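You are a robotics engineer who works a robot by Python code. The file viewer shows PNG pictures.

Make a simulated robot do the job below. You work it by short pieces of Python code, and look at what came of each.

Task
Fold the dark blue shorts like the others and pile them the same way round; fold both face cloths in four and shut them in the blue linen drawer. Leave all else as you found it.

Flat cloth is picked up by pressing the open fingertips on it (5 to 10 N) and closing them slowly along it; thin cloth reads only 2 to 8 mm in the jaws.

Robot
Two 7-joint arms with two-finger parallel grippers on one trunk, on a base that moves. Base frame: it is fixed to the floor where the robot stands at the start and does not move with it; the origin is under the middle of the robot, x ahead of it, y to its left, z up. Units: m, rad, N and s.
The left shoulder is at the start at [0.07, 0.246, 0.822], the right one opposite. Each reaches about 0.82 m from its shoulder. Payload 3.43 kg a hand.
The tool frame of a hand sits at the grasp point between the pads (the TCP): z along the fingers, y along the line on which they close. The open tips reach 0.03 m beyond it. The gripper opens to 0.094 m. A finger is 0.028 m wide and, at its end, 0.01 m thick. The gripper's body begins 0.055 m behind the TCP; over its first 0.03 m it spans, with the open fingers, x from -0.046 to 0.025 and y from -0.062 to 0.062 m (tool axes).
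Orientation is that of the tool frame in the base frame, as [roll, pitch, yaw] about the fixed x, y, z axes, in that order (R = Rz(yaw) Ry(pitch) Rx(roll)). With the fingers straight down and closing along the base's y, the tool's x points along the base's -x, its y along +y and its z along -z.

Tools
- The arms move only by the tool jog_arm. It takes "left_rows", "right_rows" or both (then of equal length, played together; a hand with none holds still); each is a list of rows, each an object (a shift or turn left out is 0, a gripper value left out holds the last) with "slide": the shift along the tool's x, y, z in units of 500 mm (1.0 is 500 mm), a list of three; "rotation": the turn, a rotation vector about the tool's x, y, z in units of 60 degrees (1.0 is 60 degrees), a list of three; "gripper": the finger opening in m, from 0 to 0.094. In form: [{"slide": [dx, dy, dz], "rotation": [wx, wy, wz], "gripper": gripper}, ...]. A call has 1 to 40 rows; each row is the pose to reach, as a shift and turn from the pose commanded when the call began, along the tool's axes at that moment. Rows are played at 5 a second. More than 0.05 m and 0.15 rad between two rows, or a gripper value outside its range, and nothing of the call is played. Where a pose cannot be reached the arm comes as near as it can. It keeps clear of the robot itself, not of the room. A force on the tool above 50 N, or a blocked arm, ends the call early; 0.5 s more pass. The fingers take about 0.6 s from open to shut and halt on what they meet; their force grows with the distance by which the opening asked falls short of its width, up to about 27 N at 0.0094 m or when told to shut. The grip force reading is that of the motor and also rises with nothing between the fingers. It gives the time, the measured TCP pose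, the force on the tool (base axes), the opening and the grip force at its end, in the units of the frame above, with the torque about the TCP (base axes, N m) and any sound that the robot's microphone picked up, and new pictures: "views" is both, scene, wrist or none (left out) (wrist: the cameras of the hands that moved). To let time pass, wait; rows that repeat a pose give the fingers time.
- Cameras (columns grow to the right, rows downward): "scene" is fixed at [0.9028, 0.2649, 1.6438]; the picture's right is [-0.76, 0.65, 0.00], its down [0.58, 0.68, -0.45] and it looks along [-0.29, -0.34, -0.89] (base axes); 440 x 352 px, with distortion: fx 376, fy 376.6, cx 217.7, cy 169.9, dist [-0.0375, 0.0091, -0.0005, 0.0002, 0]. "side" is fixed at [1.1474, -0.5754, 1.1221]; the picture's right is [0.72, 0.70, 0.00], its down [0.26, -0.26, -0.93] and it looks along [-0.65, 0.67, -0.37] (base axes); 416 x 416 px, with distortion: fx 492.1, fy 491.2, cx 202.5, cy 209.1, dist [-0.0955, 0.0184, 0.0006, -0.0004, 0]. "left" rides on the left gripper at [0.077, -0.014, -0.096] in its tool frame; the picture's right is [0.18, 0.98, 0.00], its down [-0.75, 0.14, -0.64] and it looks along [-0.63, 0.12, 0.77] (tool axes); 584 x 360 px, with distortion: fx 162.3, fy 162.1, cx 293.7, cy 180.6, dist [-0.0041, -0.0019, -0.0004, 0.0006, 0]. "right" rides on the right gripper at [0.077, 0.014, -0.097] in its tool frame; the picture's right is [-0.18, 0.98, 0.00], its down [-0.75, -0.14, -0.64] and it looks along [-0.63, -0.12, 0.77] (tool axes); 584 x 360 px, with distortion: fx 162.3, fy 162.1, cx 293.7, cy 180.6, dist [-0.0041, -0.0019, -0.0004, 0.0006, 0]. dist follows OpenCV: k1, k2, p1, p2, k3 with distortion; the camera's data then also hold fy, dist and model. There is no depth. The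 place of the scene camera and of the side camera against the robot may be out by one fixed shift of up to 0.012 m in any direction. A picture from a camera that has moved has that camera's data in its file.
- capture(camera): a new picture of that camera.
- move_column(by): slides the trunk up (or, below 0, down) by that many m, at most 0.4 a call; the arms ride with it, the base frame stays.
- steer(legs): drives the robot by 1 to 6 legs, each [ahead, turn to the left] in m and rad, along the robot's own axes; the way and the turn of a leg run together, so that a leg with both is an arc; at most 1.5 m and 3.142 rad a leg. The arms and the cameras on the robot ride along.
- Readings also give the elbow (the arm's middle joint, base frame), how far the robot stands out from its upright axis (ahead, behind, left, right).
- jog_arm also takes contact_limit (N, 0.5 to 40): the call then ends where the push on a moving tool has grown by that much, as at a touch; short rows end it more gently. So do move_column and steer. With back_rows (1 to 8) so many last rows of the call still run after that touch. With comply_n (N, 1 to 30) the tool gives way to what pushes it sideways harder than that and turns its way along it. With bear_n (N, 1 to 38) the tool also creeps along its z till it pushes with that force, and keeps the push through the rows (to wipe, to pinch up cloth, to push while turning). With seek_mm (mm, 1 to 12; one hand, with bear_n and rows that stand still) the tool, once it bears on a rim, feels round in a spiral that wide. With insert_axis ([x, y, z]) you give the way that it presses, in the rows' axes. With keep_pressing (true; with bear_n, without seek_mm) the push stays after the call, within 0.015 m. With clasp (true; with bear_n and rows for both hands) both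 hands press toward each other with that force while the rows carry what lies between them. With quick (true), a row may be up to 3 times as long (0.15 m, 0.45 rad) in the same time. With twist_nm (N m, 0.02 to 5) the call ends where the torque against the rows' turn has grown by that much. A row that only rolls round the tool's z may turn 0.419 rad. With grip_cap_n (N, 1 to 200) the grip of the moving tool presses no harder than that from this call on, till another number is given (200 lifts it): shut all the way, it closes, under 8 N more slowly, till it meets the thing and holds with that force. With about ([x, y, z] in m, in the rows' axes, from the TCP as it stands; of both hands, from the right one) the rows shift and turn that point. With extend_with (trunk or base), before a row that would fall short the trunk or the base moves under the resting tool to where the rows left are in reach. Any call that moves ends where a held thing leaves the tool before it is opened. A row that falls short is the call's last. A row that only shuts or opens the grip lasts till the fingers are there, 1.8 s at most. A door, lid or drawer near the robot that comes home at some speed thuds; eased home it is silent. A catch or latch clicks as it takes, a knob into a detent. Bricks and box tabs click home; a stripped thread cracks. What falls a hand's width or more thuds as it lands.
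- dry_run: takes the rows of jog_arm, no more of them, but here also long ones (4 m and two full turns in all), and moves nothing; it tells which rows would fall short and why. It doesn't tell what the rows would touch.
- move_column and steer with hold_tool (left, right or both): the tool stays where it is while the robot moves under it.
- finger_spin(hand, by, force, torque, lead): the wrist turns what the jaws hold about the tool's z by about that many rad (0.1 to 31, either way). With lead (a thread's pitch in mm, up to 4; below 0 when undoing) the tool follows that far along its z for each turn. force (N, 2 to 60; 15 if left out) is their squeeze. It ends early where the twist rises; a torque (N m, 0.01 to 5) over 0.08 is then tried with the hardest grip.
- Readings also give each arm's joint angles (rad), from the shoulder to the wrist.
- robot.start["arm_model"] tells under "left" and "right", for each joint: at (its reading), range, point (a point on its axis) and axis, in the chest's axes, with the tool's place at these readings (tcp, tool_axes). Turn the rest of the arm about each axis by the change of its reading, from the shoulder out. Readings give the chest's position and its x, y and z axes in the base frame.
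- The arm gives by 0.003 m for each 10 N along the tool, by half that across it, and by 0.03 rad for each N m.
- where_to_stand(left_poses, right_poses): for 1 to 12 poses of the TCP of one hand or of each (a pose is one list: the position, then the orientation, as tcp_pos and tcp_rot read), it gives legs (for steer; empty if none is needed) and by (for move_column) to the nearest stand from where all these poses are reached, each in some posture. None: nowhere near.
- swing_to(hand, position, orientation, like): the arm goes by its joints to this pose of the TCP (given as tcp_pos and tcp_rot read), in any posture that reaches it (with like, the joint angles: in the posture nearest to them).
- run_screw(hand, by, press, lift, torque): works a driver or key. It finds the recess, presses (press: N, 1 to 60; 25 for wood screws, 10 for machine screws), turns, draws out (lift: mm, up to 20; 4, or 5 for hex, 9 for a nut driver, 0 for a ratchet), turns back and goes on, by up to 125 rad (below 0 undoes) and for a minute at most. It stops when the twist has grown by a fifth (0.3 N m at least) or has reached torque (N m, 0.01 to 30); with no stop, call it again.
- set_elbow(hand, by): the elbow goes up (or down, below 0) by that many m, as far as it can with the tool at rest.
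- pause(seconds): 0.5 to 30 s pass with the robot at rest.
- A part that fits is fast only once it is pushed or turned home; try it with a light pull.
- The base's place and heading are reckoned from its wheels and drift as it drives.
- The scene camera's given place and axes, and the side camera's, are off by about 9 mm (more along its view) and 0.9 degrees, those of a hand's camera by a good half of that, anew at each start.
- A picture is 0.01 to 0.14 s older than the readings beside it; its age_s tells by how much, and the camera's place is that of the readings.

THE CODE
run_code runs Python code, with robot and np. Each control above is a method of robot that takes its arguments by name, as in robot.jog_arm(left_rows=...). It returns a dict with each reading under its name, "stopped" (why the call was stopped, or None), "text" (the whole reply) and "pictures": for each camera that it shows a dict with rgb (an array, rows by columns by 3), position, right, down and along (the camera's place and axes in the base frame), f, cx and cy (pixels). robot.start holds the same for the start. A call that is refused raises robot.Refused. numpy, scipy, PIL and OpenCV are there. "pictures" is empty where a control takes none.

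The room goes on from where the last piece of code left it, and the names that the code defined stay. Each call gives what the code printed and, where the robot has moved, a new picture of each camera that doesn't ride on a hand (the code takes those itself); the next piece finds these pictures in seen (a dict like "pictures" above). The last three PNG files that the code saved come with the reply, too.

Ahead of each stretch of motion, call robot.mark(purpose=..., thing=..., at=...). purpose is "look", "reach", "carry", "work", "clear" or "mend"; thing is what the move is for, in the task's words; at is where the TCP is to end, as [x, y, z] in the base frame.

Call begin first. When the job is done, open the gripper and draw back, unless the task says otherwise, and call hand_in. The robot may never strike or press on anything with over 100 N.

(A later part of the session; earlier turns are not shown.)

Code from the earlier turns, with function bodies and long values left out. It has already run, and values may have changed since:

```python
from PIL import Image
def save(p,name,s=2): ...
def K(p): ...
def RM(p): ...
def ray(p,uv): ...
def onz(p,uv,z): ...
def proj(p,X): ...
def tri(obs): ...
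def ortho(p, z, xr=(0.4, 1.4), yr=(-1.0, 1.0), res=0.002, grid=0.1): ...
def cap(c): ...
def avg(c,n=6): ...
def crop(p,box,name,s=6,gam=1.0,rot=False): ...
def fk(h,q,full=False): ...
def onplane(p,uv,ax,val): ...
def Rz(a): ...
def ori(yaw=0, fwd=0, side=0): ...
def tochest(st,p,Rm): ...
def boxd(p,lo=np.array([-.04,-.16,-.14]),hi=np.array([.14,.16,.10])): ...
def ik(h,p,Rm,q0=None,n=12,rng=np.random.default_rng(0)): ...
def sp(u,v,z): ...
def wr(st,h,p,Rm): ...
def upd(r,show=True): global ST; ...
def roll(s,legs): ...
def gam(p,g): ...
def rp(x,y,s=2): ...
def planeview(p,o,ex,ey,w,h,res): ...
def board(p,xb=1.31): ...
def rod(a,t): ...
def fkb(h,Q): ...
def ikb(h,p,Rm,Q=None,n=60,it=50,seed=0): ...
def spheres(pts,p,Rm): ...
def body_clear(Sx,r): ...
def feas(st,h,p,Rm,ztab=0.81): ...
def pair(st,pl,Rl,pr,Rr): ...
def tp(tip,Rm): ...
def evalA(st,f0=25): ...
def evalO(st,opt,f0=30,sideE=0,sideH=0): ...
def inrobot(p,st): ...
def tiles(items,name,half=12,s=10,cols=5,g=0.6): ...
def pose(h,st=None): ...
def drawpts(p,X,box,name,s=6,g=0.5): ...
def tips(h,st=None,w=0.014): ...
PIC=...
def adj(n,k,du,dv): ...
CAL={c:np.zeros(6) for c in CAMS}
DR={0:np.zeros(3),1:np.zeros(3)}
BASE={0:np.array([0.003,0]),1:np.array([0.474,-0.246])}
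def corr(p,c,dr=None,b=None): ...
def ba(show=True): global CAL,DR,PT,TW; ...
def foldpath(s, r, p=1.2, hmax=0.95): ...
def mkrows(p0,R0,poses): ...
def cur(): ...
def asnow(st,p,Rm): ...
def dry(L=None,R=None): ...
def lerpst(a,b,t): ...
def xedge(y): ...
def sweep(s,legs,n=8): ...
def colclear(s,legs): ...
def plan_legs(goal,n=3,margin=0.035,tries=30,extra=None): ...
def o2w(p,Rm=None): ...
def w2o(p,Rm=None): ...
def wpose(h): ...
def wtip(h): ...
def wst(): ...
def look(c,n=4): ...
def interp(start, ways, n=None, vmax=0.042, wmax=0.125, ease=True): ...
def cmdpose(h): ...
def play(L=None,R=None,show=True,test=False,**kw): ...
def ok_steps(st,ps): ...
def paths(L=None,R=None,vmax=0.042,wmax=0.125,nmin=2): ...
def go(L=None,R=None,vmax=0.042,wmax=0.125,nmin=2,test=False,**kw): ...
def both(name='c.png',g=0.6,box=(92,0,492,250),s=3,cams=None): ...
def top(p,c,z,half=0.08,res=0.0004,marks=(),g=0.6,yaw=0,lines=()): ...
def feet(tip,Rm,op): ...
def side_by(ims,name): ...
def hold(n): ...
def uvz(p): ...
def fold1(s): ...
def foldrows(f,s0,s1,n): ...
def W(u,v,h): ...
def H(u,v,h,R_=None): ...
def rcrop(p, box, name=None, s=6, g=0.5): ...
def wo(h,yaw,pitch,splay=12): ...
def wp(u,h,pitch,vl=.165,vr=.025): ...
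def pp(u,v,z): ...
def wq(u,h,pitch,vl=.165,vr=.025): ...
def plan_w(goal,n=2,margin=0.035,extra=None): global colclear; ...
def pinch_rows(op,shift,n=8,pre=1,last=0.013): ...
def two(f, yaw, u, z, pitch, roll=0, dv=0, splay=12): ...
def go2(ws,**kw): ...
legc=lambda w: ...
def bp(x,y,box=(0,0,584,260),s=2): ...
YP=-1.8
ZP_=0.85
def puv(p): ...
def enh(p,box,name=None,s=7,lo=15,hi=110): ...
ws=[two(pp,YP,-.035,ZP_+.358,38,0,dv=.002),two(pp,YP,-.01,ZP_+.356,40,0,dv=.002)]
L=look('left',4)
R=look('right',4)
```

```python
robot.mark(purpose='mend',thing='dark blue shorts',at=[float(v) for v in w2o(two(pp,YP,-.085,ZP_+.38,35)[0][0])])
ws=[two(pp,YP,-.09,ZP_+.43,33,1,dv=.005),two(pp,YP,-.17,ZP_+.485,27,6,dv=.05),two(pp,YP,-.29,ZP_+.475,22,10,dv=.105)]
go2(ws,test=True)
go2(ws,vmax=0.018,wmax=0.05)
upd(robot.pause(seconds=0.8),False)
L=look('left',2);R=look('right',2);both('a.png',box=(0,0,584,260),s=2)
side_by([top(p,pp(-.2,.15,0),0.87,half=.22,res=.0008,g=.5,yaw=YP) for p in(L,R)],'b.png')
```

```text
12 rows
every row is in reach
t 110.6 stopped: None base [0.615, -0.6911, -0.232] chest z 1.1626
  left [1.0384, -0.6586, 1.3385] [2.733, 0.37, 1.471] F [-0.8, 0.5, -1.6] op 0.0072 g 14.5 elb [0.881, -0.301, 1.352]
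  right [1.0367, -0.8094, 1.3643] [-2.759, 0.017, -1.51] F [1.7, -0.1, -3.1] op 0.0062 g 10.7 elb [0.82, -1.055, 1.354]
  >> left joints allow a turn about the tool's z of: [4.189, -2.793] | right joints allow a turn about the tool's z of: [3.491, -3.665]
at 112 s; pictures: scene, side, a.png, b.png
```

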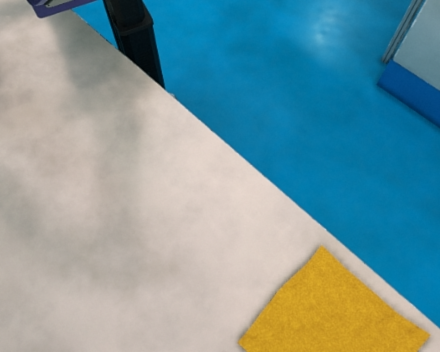

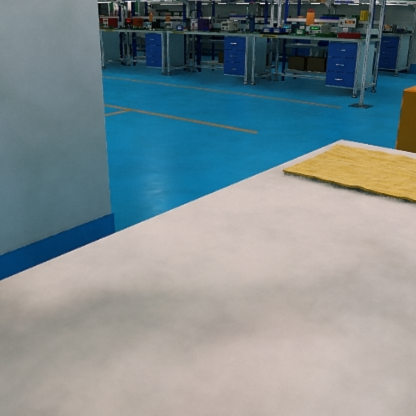

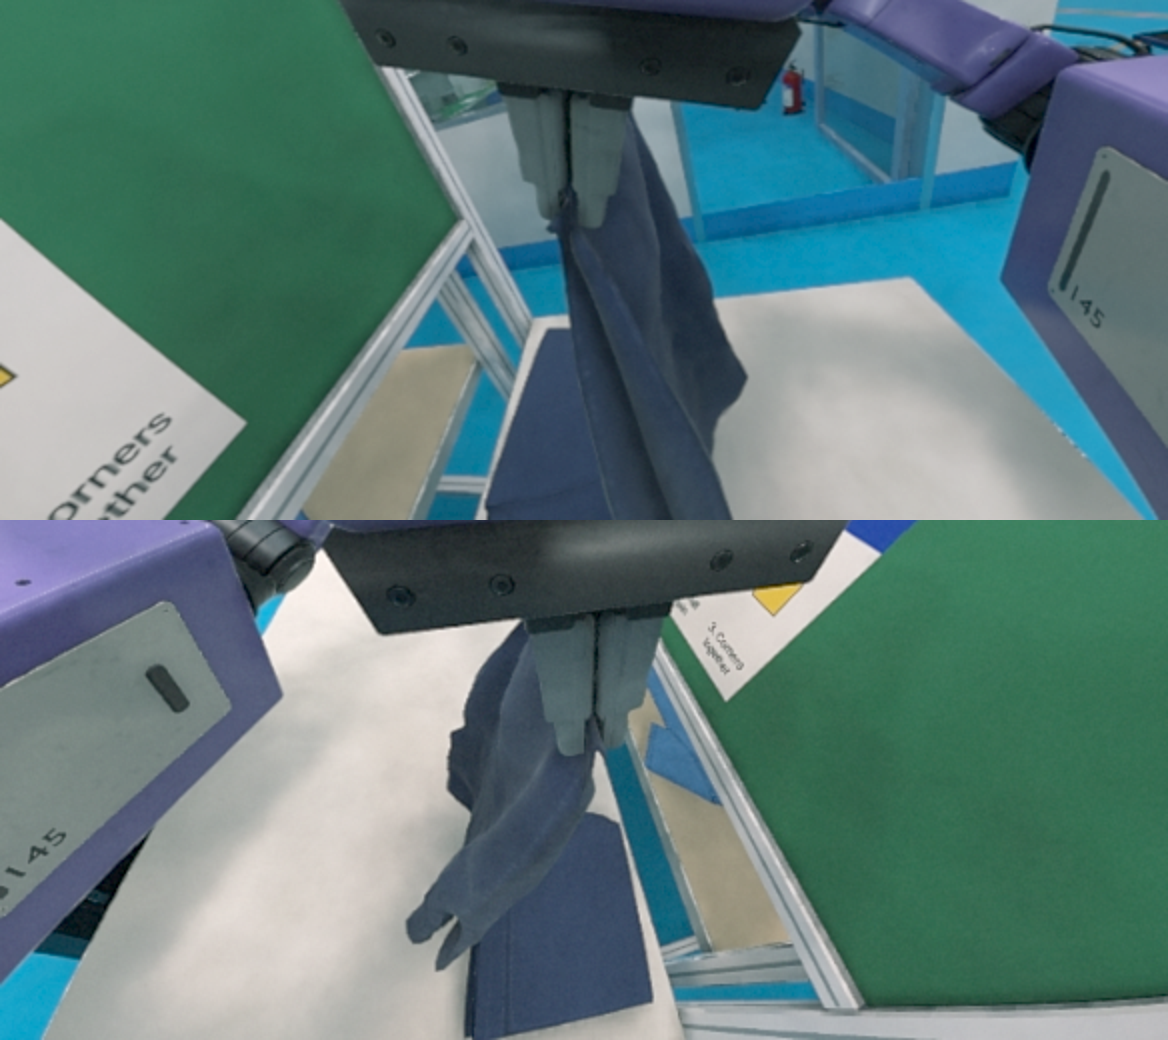

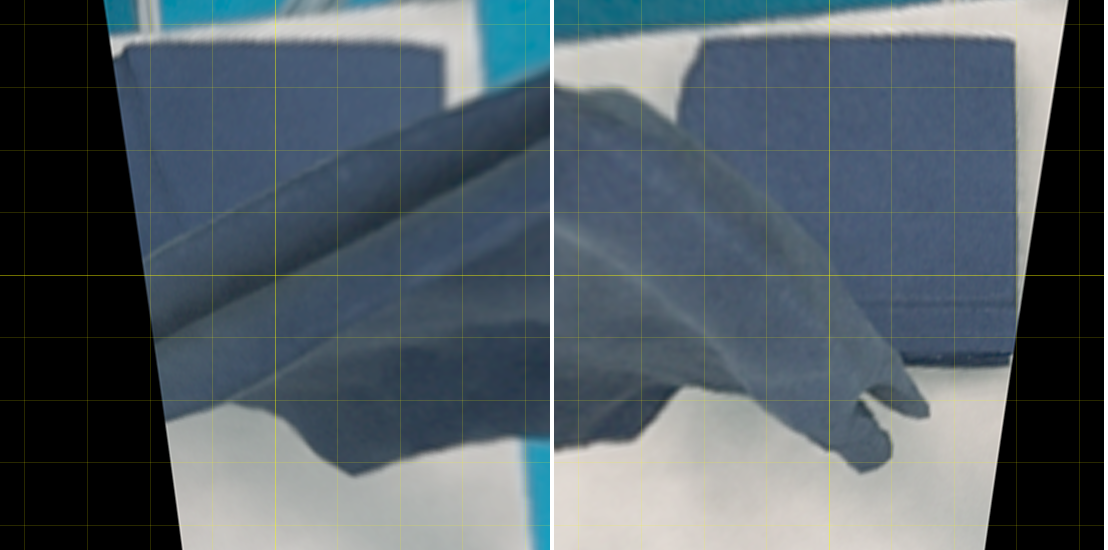

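```python
ws=[two(pp,YP,-.275,ZP_+.425,24,9,dv=.09),two(pp,YP,-.22,ZP_+.405,28,6,dv=.04),two(pp,YP,-.16,ZP_+.39,31,2,dv=0.0),two(pp,YP,-.105,ZP_+.375,34,0,dv=-.012)]
go2(ws,vmax=0.014,wmax=0.05)
L=look('left',4);R=look('right',4)
enh(R,(100,360,520,720),'a.png',6,10,90)
side_by([top(p,pp(-.13,.15,0),0.865,half=.22,res=.0008,g=.5,yaw=YP) for p in(L,R)],'b.png')
```

```text
t 117.3 stopped: None base [0.615, -0.6911, -0.232] chest z 1.1628
  left [1.2163, -0.7826, 1.2485] [2.543, 0.174, 1.438] F [-1.5, 0.5, -1.6] op 0.0072 g 14.7 elb [0.964, -0.446, 1.346]
  right [1.2138, -0.935, 1.2492] [-2.54, 0.169, -1.461] F [2.7, -0.2, -4.4] op 0.0062 g 10.7 elb [0.867, -1.106, 1.213]
  >> left joints allow a turn about the tool's z of: [3.142, -3.84] | right joints allow a turn about the tool's z of: [3.665, -2.618]
at 118 s; pictures: scene, side, a.png, b.png
```

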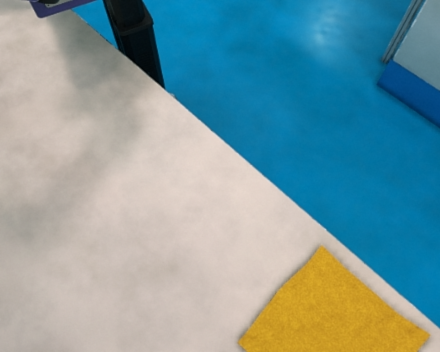

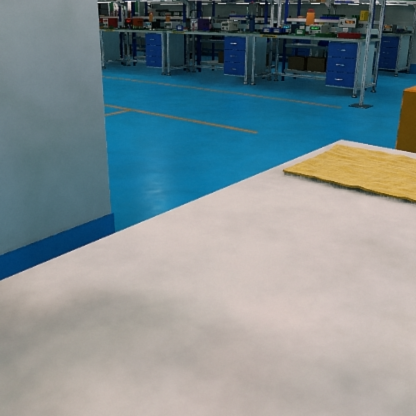

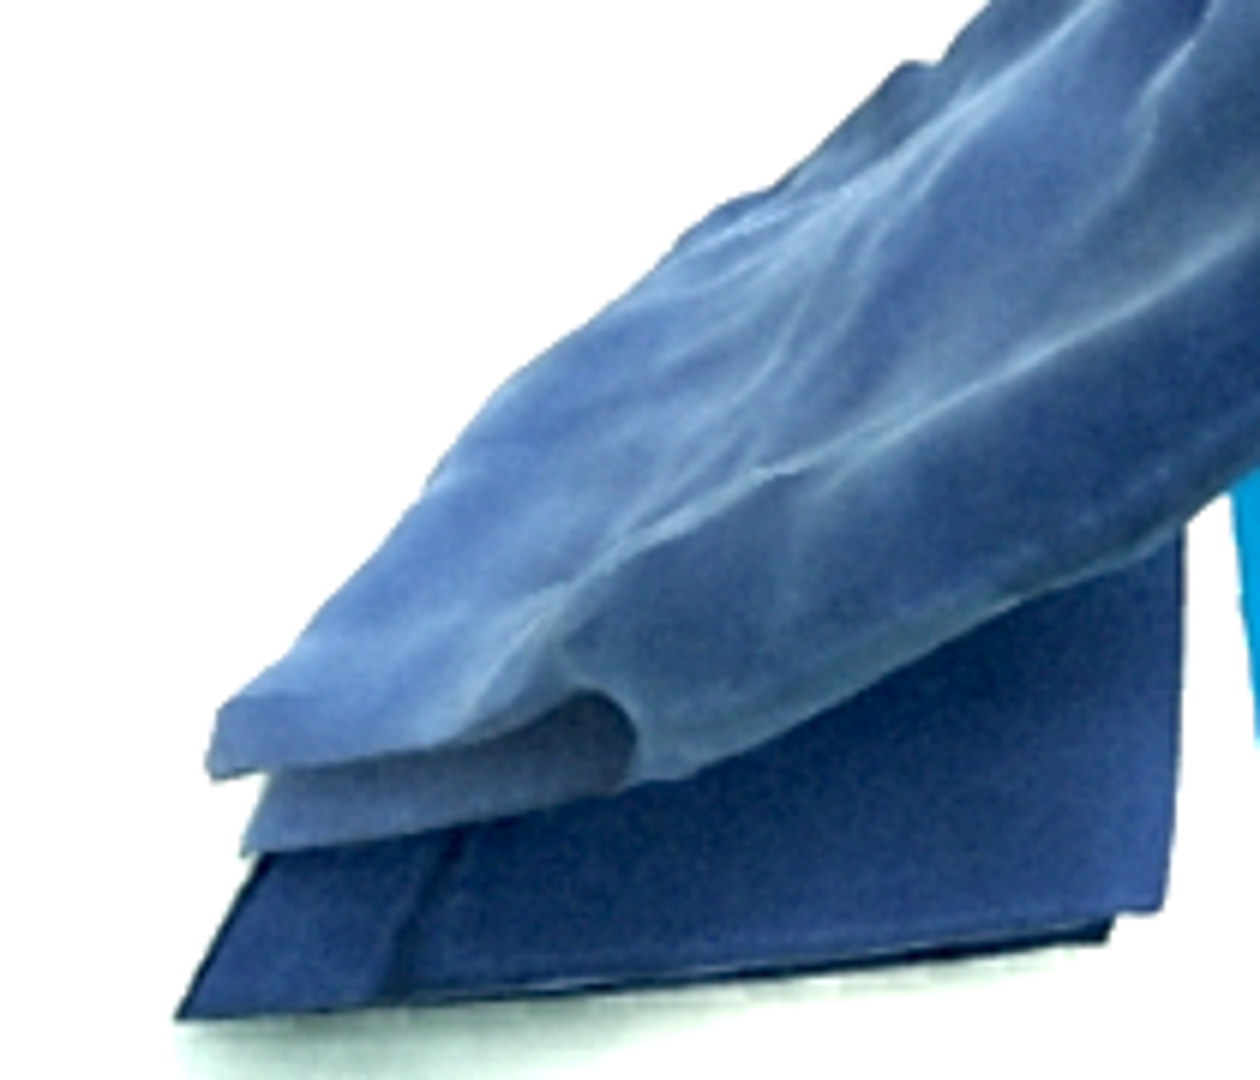

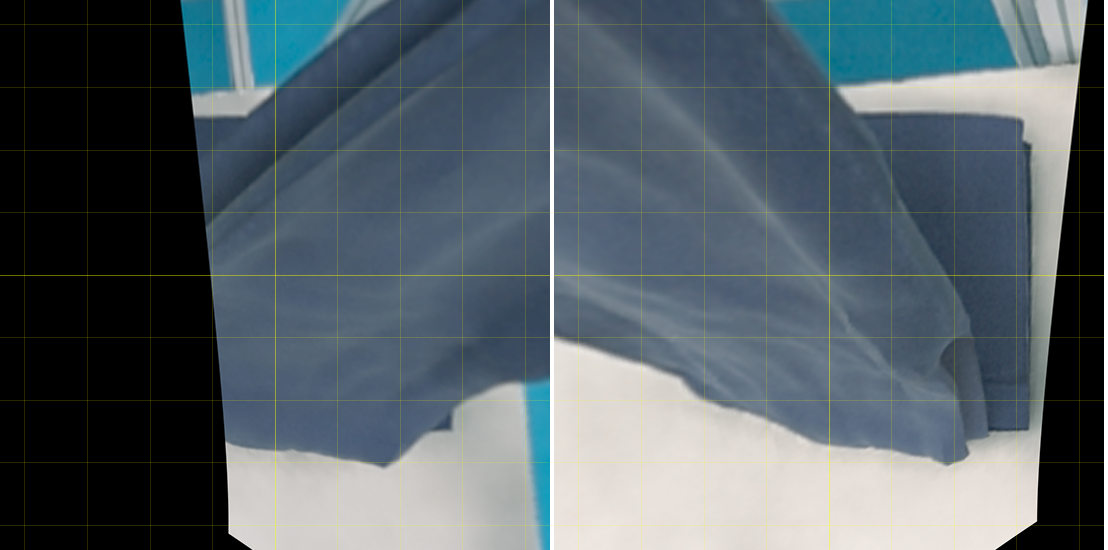

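```python
print(puv(wtip('left')),puv(wtip('right')))
ws=[two(pp,YP,-.07,ZP_+.372,36,0,dv=-.012),two(pp,YP,-.045,ZP_+.366,38,0,dv=-.010)]
go2(ws,vmax=0.012,wmax=0.05)
L=look('left',4);R=look('right',4)
enh(R,(100,360,520,720),'a.png',6,10,90)
side_by([top(p,pp(-.13,.15,0),0.865,half=.22,res=.0008,g=.5,yaw=YP) for p in(L,R)],'b.png')
```

```text
[-0.10423915  0.15140656  1.22409035] [-0.10468106  0.01147546  1.2248193 ]
t 119.9 stopped: None base [0.615, -0.6911, -0.232] chest z 1.1623
  left [1.2744, -0.7808, 1.2379] [2.47, 0.166, 1.424] F [-0.7, -0.6, -2.0] op 0.0072 g 15.0 elb [0.981, -0.462, 1.326]
  right [1.2729, -0.9336, 1.2381] [-2.468, 0.162, -1.452] F [2.7, 0.3, -3.3] op 0.0062 g 10.6 elb [0.887, -1.07, 1.212]
  >> left joints allow a turn about the tool's z of: [2.967, -3.84] | right joints allow a turn about the tool's z of: [3.665, -2.269]
at 121 s; pictures: scene, side, a.png, b.png
```

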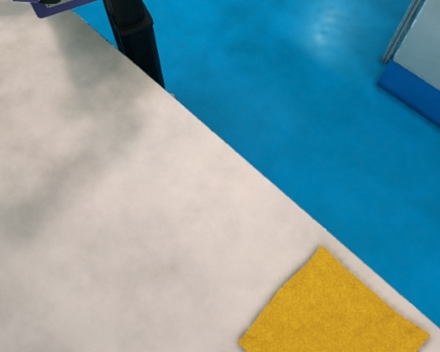

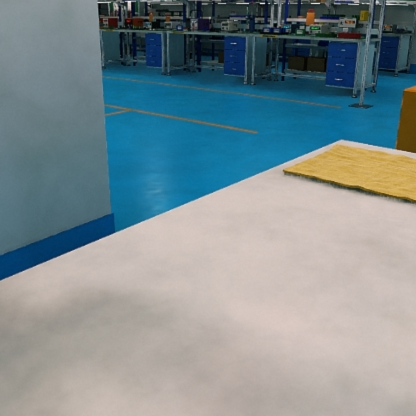

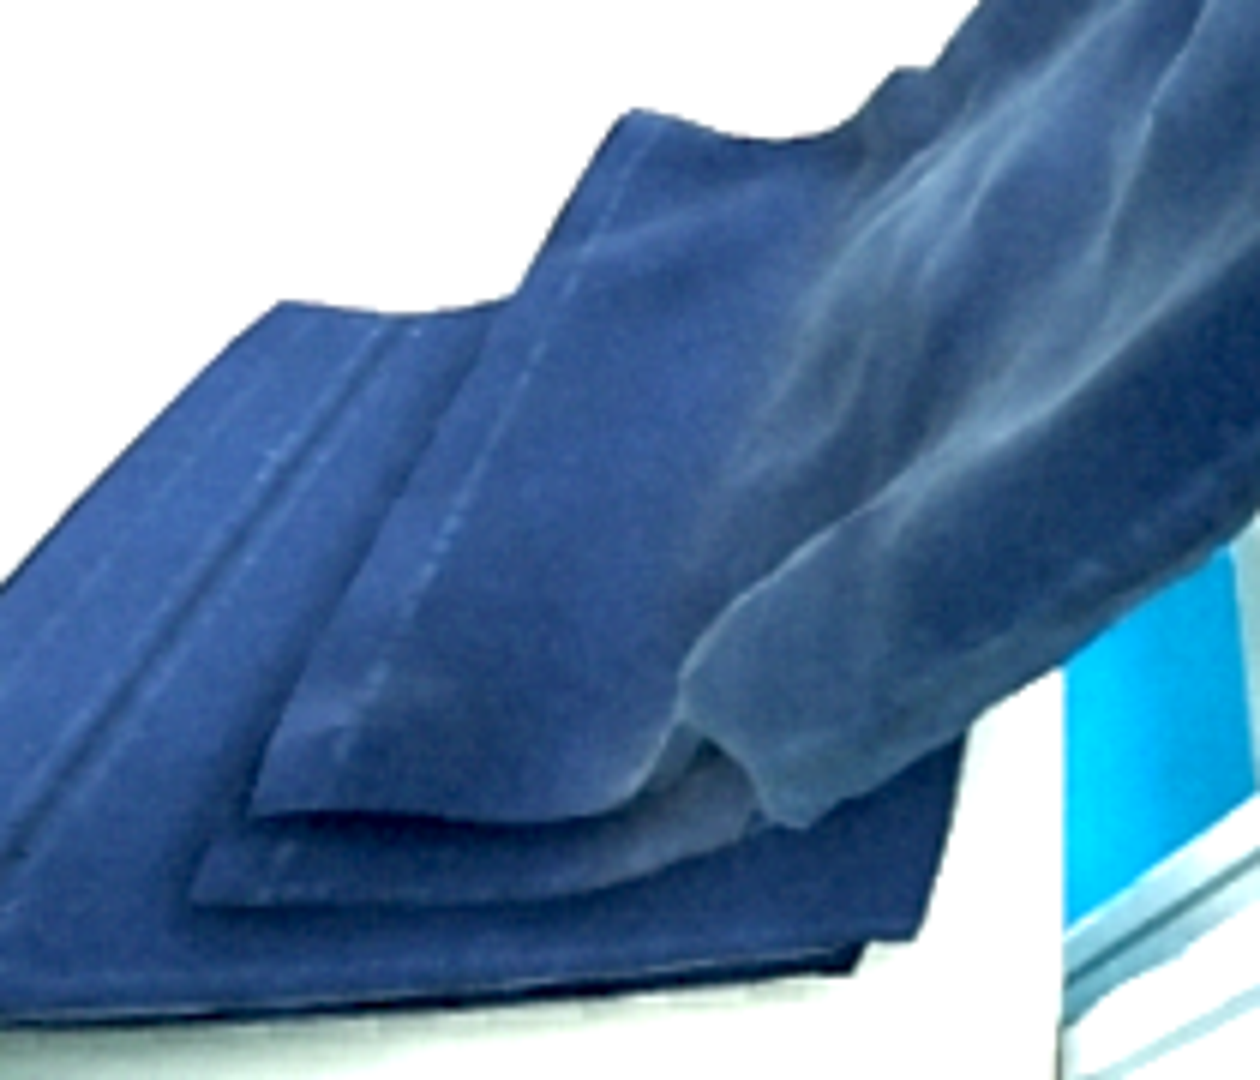

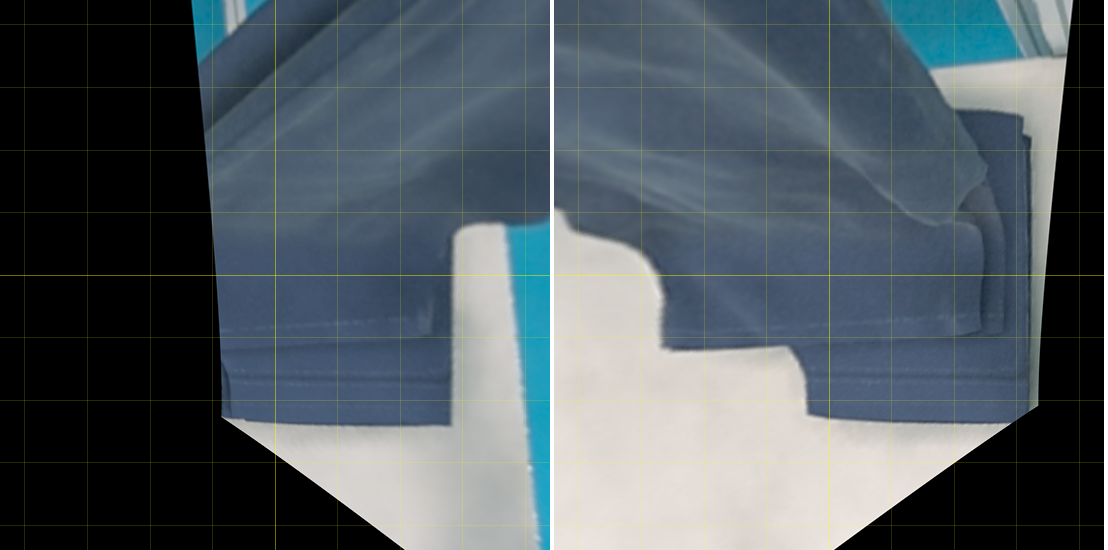

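```python
robot.mark(purpose='work',thing='dark blue shorts',at=[float(v) for v in w2o(two(pp,YP,-.222,ZP_+.05,35)[0][0])])
ws=[two(pp,YP,-.018,ZP_+.32,40,0,dv=-.002),two(pp,YP,-.004,ZP_+.275,40,0,dv=.004),two(pp,YP,-.03,ZP_+.24,40,0,dv=.004),two(pp,YP,-.085,ZP_+.195,40,0,dv=.004),two(pp,YP,-.145,ZP_+.14,40,0,dv=.004)]
go2(ws,test=True)
go2(ws,vmax=0.016,wmax=0.05)
L=look('left',4);R=look('right',4);both('a.png',box=(0,0,584,260),s=2,g=.5)
side_by([top(p,pp(-.13,.15,0),0.875,half=.22,res=.0008,g=.5,yaw=YP) for p in(L,R)],'b.png')
```

```text
10 rows
every row is in reach
t 125.6 stopped: None base [0.615, -0.6911, -0.232] chest z 1.1616
  left [1.173, -0.7661, 1.0121] [2.433, 0.157, 1.417] F [-0.5, 0.0, -0.9] op 0.0072 g 14.3 elb [0.997, -0.422, 1.289]
  right [1.1716, -0.9188, 1.0121] [-2.435, 0.162, -1.445] F [3.6, 0.3, -3.1] op 0.0062 g 10.3 elb [0.802, -1.169, 1.084]
  >> left joints allow a turn about the tool's z of: [3.491, -2.443] | right joints allow a turn about the tool's z of: [3.491, -2.618]
at 126 s; pictures: scene, side, a.png, b.png
```

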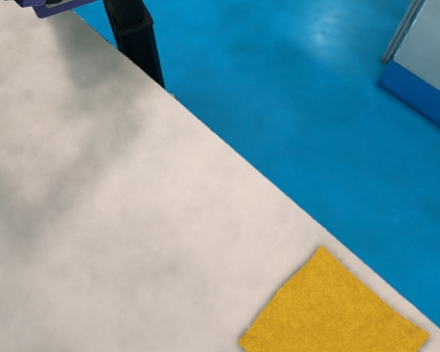

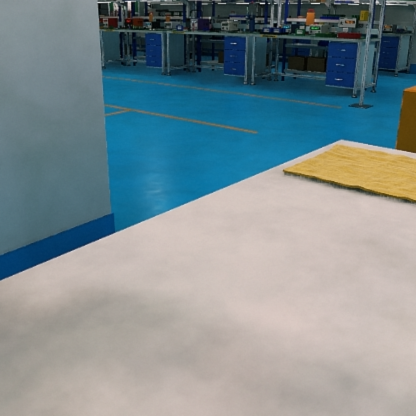

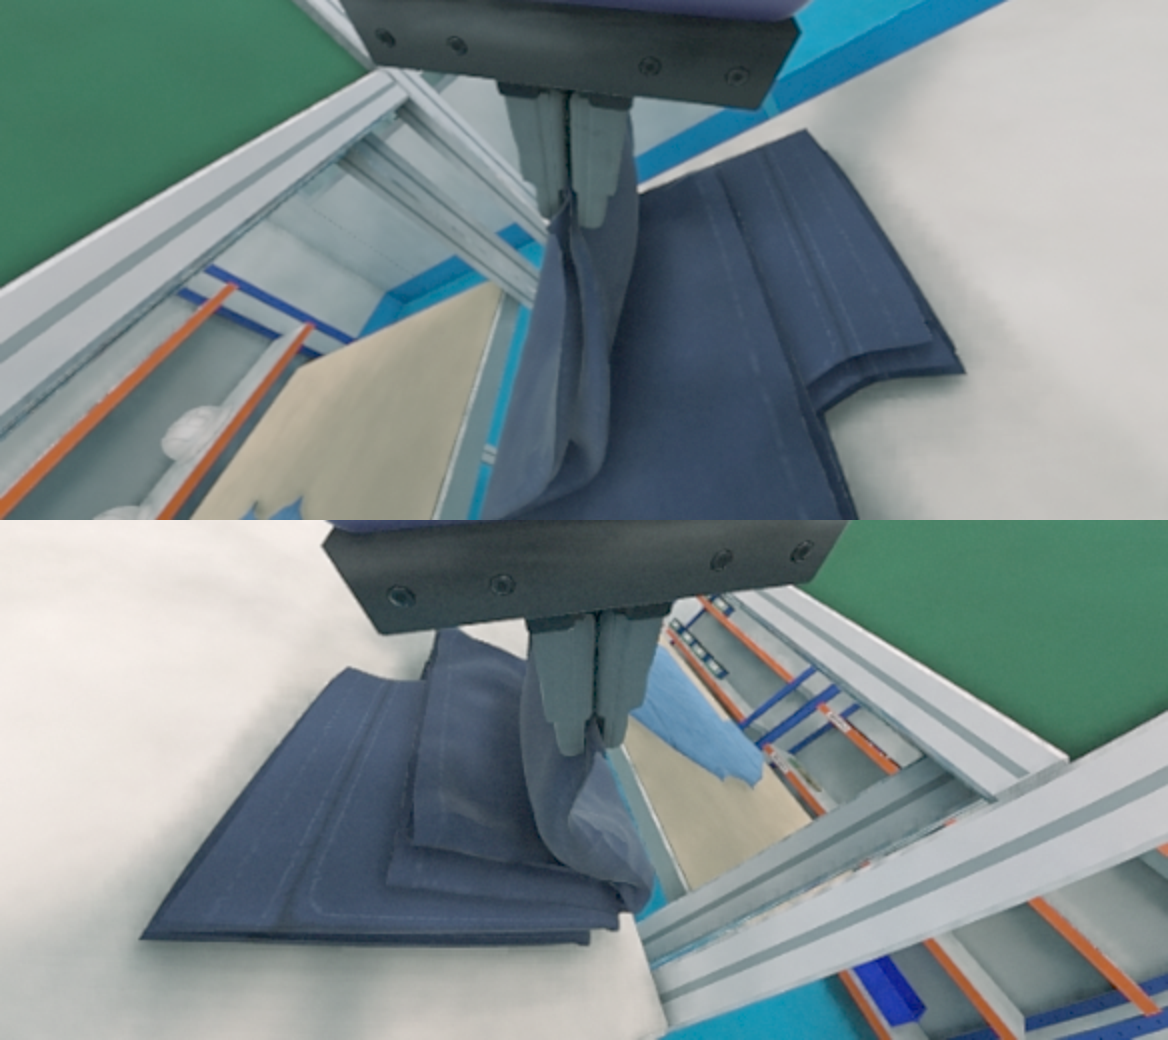

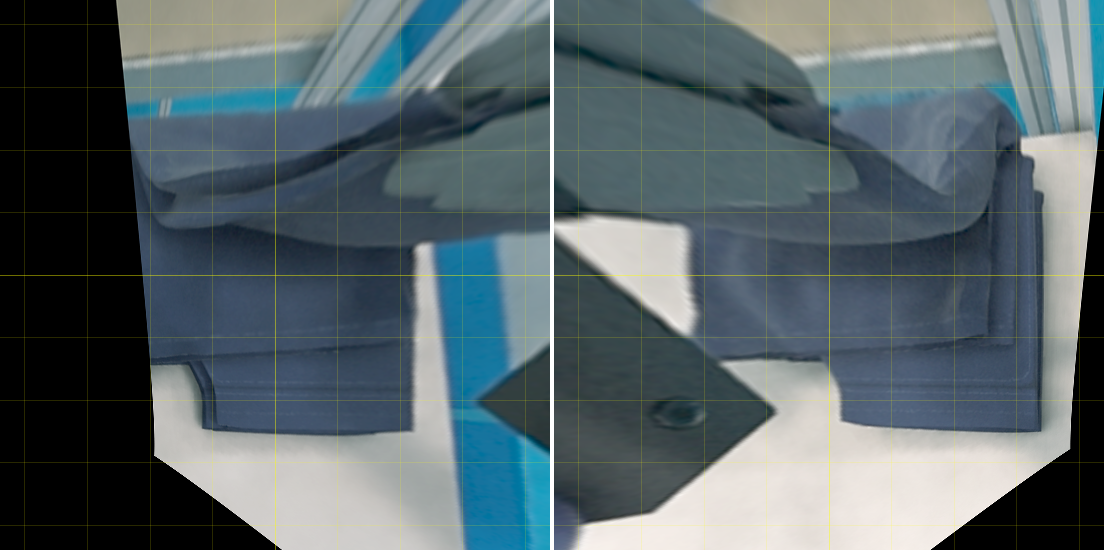

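```python
ws=[two(pp,YP,-.195,ZP_+.088,40,0,dv=.003),two(pp,YP,-.228,ZP_+.042,40,0,dv=.002)]
go2(ws,vmax=0.014,wmax=0.05)
L=look('left',4);R=look('right',4);both('a.png',box=(92,0,492,230),s=3,g=.5)
```

```text
t 128.6 stopped: None base [0.615, -0.6911, -0.232] chest z 1.1625
  left [1.0902, -0.767, 0.9143] [2.435, 0.155, 1.419] F [-0.3, -1.0, -0.4] op 0.0072 g 15.0 elb [1.015, -0.459, 1.256]
  right [1.0881, -0.92, 0.9141] [-2.433, 0.162, -1.445] F [4.0, 0.7, -3.1] op 0.0062 g 10.5 elb [0.733, -1.198, 1.054]
  >> left joints allow a turn about the tool's z of: [3.316, -3.316] | right joints allow a turn about the tool's z of: [3.491, -2.793]
at 129 s; pictures: scene, side, a.png
```

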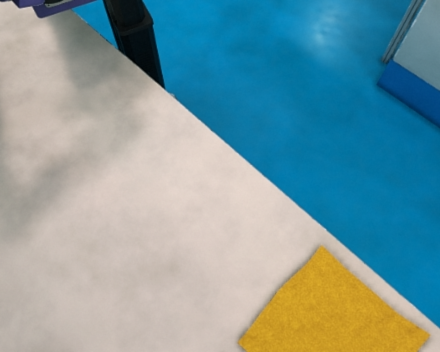

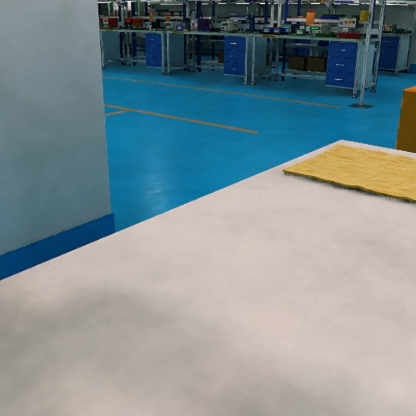

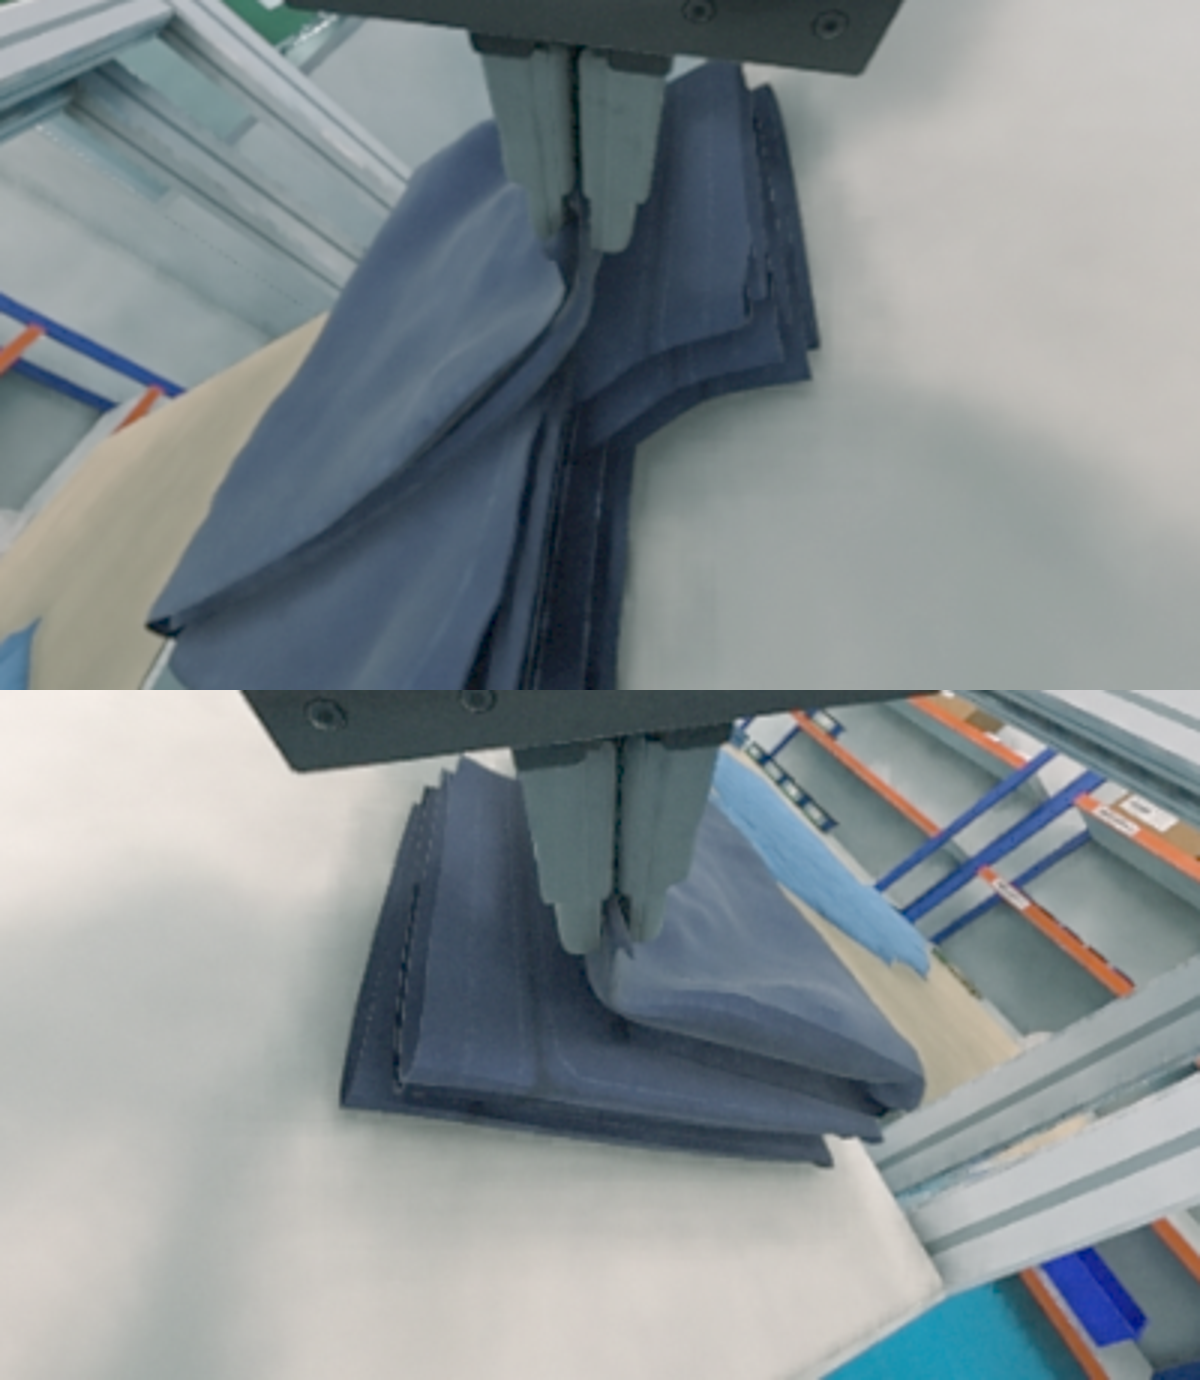

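```python
def g2(w,g): return [w[0]+(g,),w[1]+(g,)]
ws=[g2(two(pp,YP,-.234,ZP_+.036,38,0,dv=.002),.024),g2(two(pp,YP,-.256,ZP_+.031,26,0,dv=.002),.03),g2(two(pp,YP,-.292,ZP_+.03,16,0,dv=.002),.032)]
def sepr(u,z,pitch,vl,vr,g):
    Rl=wo('left',YP,pitch);Rr=wo('right',YP,pitch);return [(tp(pp(u,vl,z),Rl),Rl,g),(tp(pp(u,vr,z),Rr),Rr,g)]
we=[sepr(-.31,ZP_+.08,8,.185,.02,.04),sepr(-.27,ZP_+.21,5,.235,.03,.05)]
go2(ws+we,test=True)
robot.mark(purpose='clear',thing='dark blue shorts',at=[float(v) for v in w2o(we[-1][0][0])])
go2(ws,vmax=0.007,wmax=0.05)
go2(we,vmax=0.035)
L=look('left',6);R=look('right',6);both('a.png',box=(0,0,584,260),s=2,g=.5)
side_by([top(p,pp(-.13,.15,0),0.875,half=.22,res=.0008,g=.5,yaw=YP) for p in(L,R)],'b.png')
```

```text
12 rows
every row is in reach
t 131.4 stopped: None base [0.615, -0.6911, -0.232] chest z 1.1629
  left [1.037, -0.7658, 0.9081] [2.854, 0.204, 1.497] F [0.0, 0.6, -0.2] op 0.0322 g 0.1 elb [1.014, -0.435, 1.254]
  right [1.0351, -0.9193, 0.9077] [-2.854, 0.197, -1.524] F [2.0, -0.3, -1.8] op 0.0324 g 0.0 elb [0.75, -1.199, 1.075]
  >> left joints allow a turn about the tool's z of: [3.665, -2.269] | right joints allow a turn about the tool's z of: [3.142, -2.618]
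t 133.4 stopped: None base [0.615, -0.6911, -0.232] chest z 1.1619
  left [1.0657, -0.6961, 1.0886] [3.051, 0.21, 1.538] F [-0.3, 0.6, 0.2] op 0.0502 g 0.0 elb [0.957, -0.335, 1.3]
  right [1.0626, -0.9138, 1.0893] [-3.054, 0.206, -1.564] F [1.3, 0.0, -1.1] op 0.0504 g 0.0 elb [0.816, -1.172, 1.166]
  >> left joints allow a turn about the tool's z of: [4.014, -3.665] | right joints allow a turn about the tool's z of: [4.538, -3.491]
at 133 s; pictures: scene, side, a.png, b.png
```

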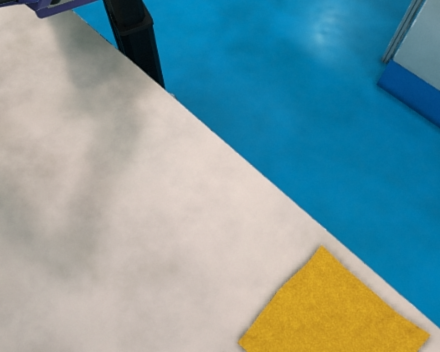

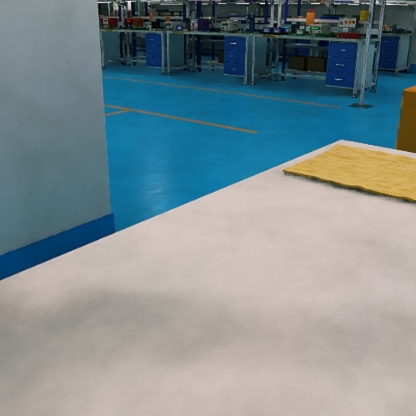

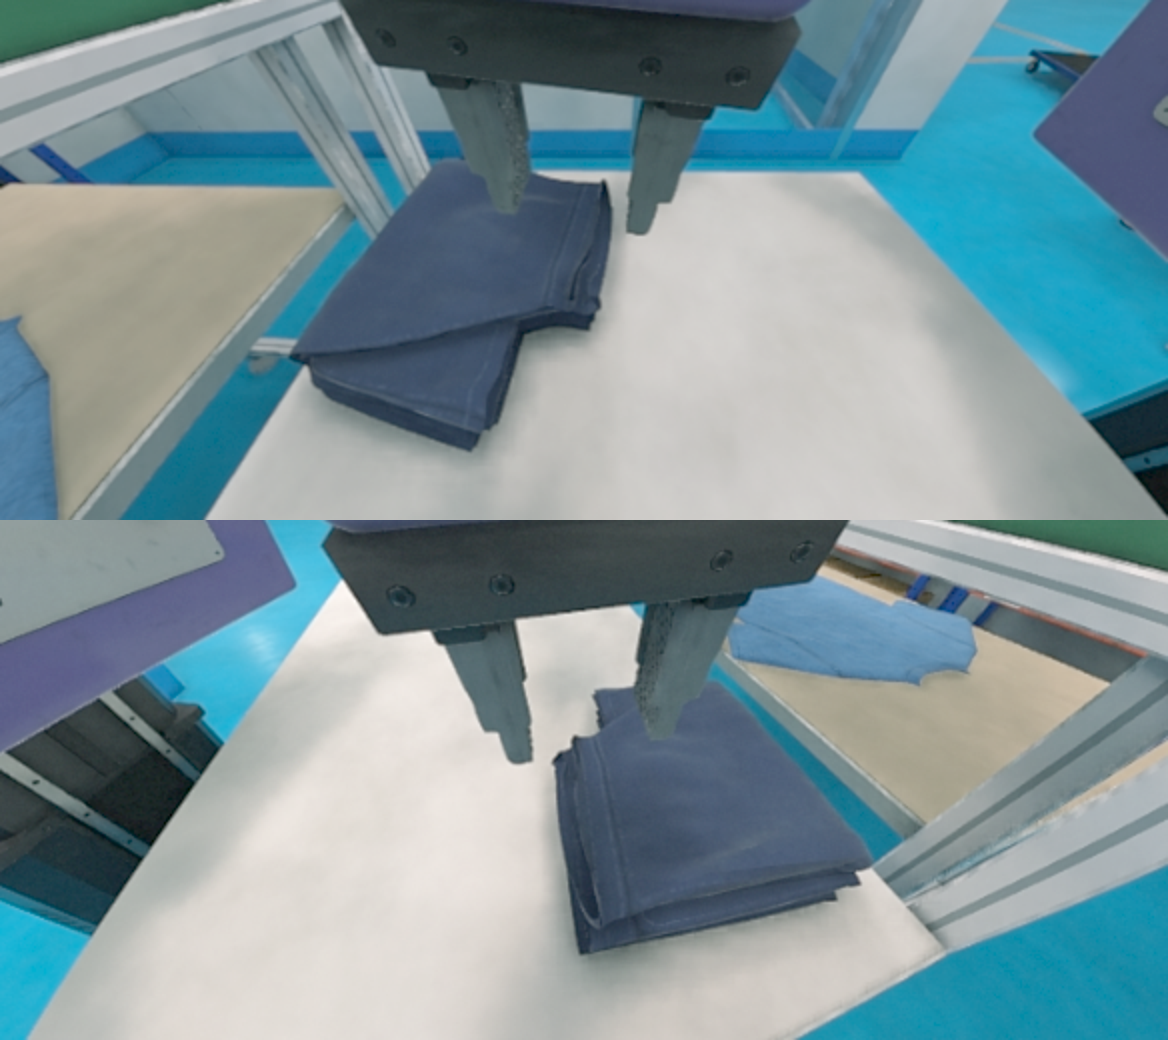

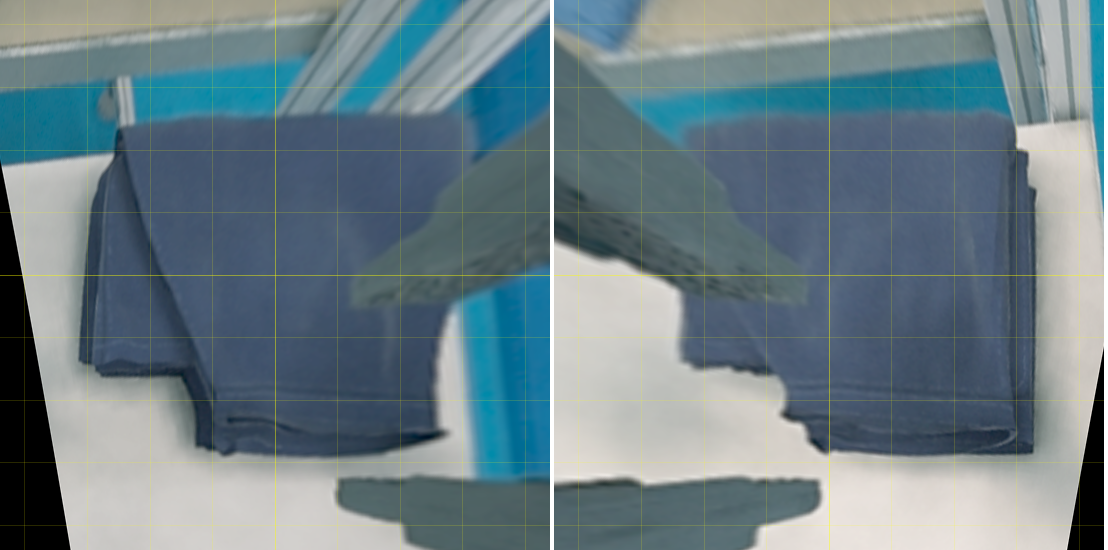

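```python
enh(L,(270,340,650,670),'a.png',6,10,100);enh(R,(520,340,900,670),'b.png',6,10,110)
for n in('yNR','yNL','yFR','yFL','gNR','gNL','gFR','gFL','h1','h2'): print(n,PT[n].round(3))
L4=corr(PIC['L4'][0],CAL['left'],DR[4],BASE[4]);R4=corr(PIC['R4'][0],CAL['right'],DR[4],BASE[4])
side_by([top(p,[0.87,0.40],0.805,half=.42,res=.0014,g=.8) for p in(L4,R4)],'c.png')
print(wst())
```

```text
yNR [0.576 0.244 0.804]
yNL [0.544 0.522 0.805]
yFR [0.855 0.272 0.804]
yFL [0.822 0.559 0.801]
gNR [0.896 0.276 0.804]
gNL [0.9   0.56  0.802]
gFR [1.179 0.271 0.801]
gFL [1.184 0.564 0.794]
h1 [0.511 0.237 0.701]
h2 [0.501 0.353 0.706]
(np.float64(0.5869851783356448), np.float64(-0.7010745329423563), np.float64(-14.345346673793333), 1.1619)
at 133 s; pictures: a.png, b.png, c.png
```

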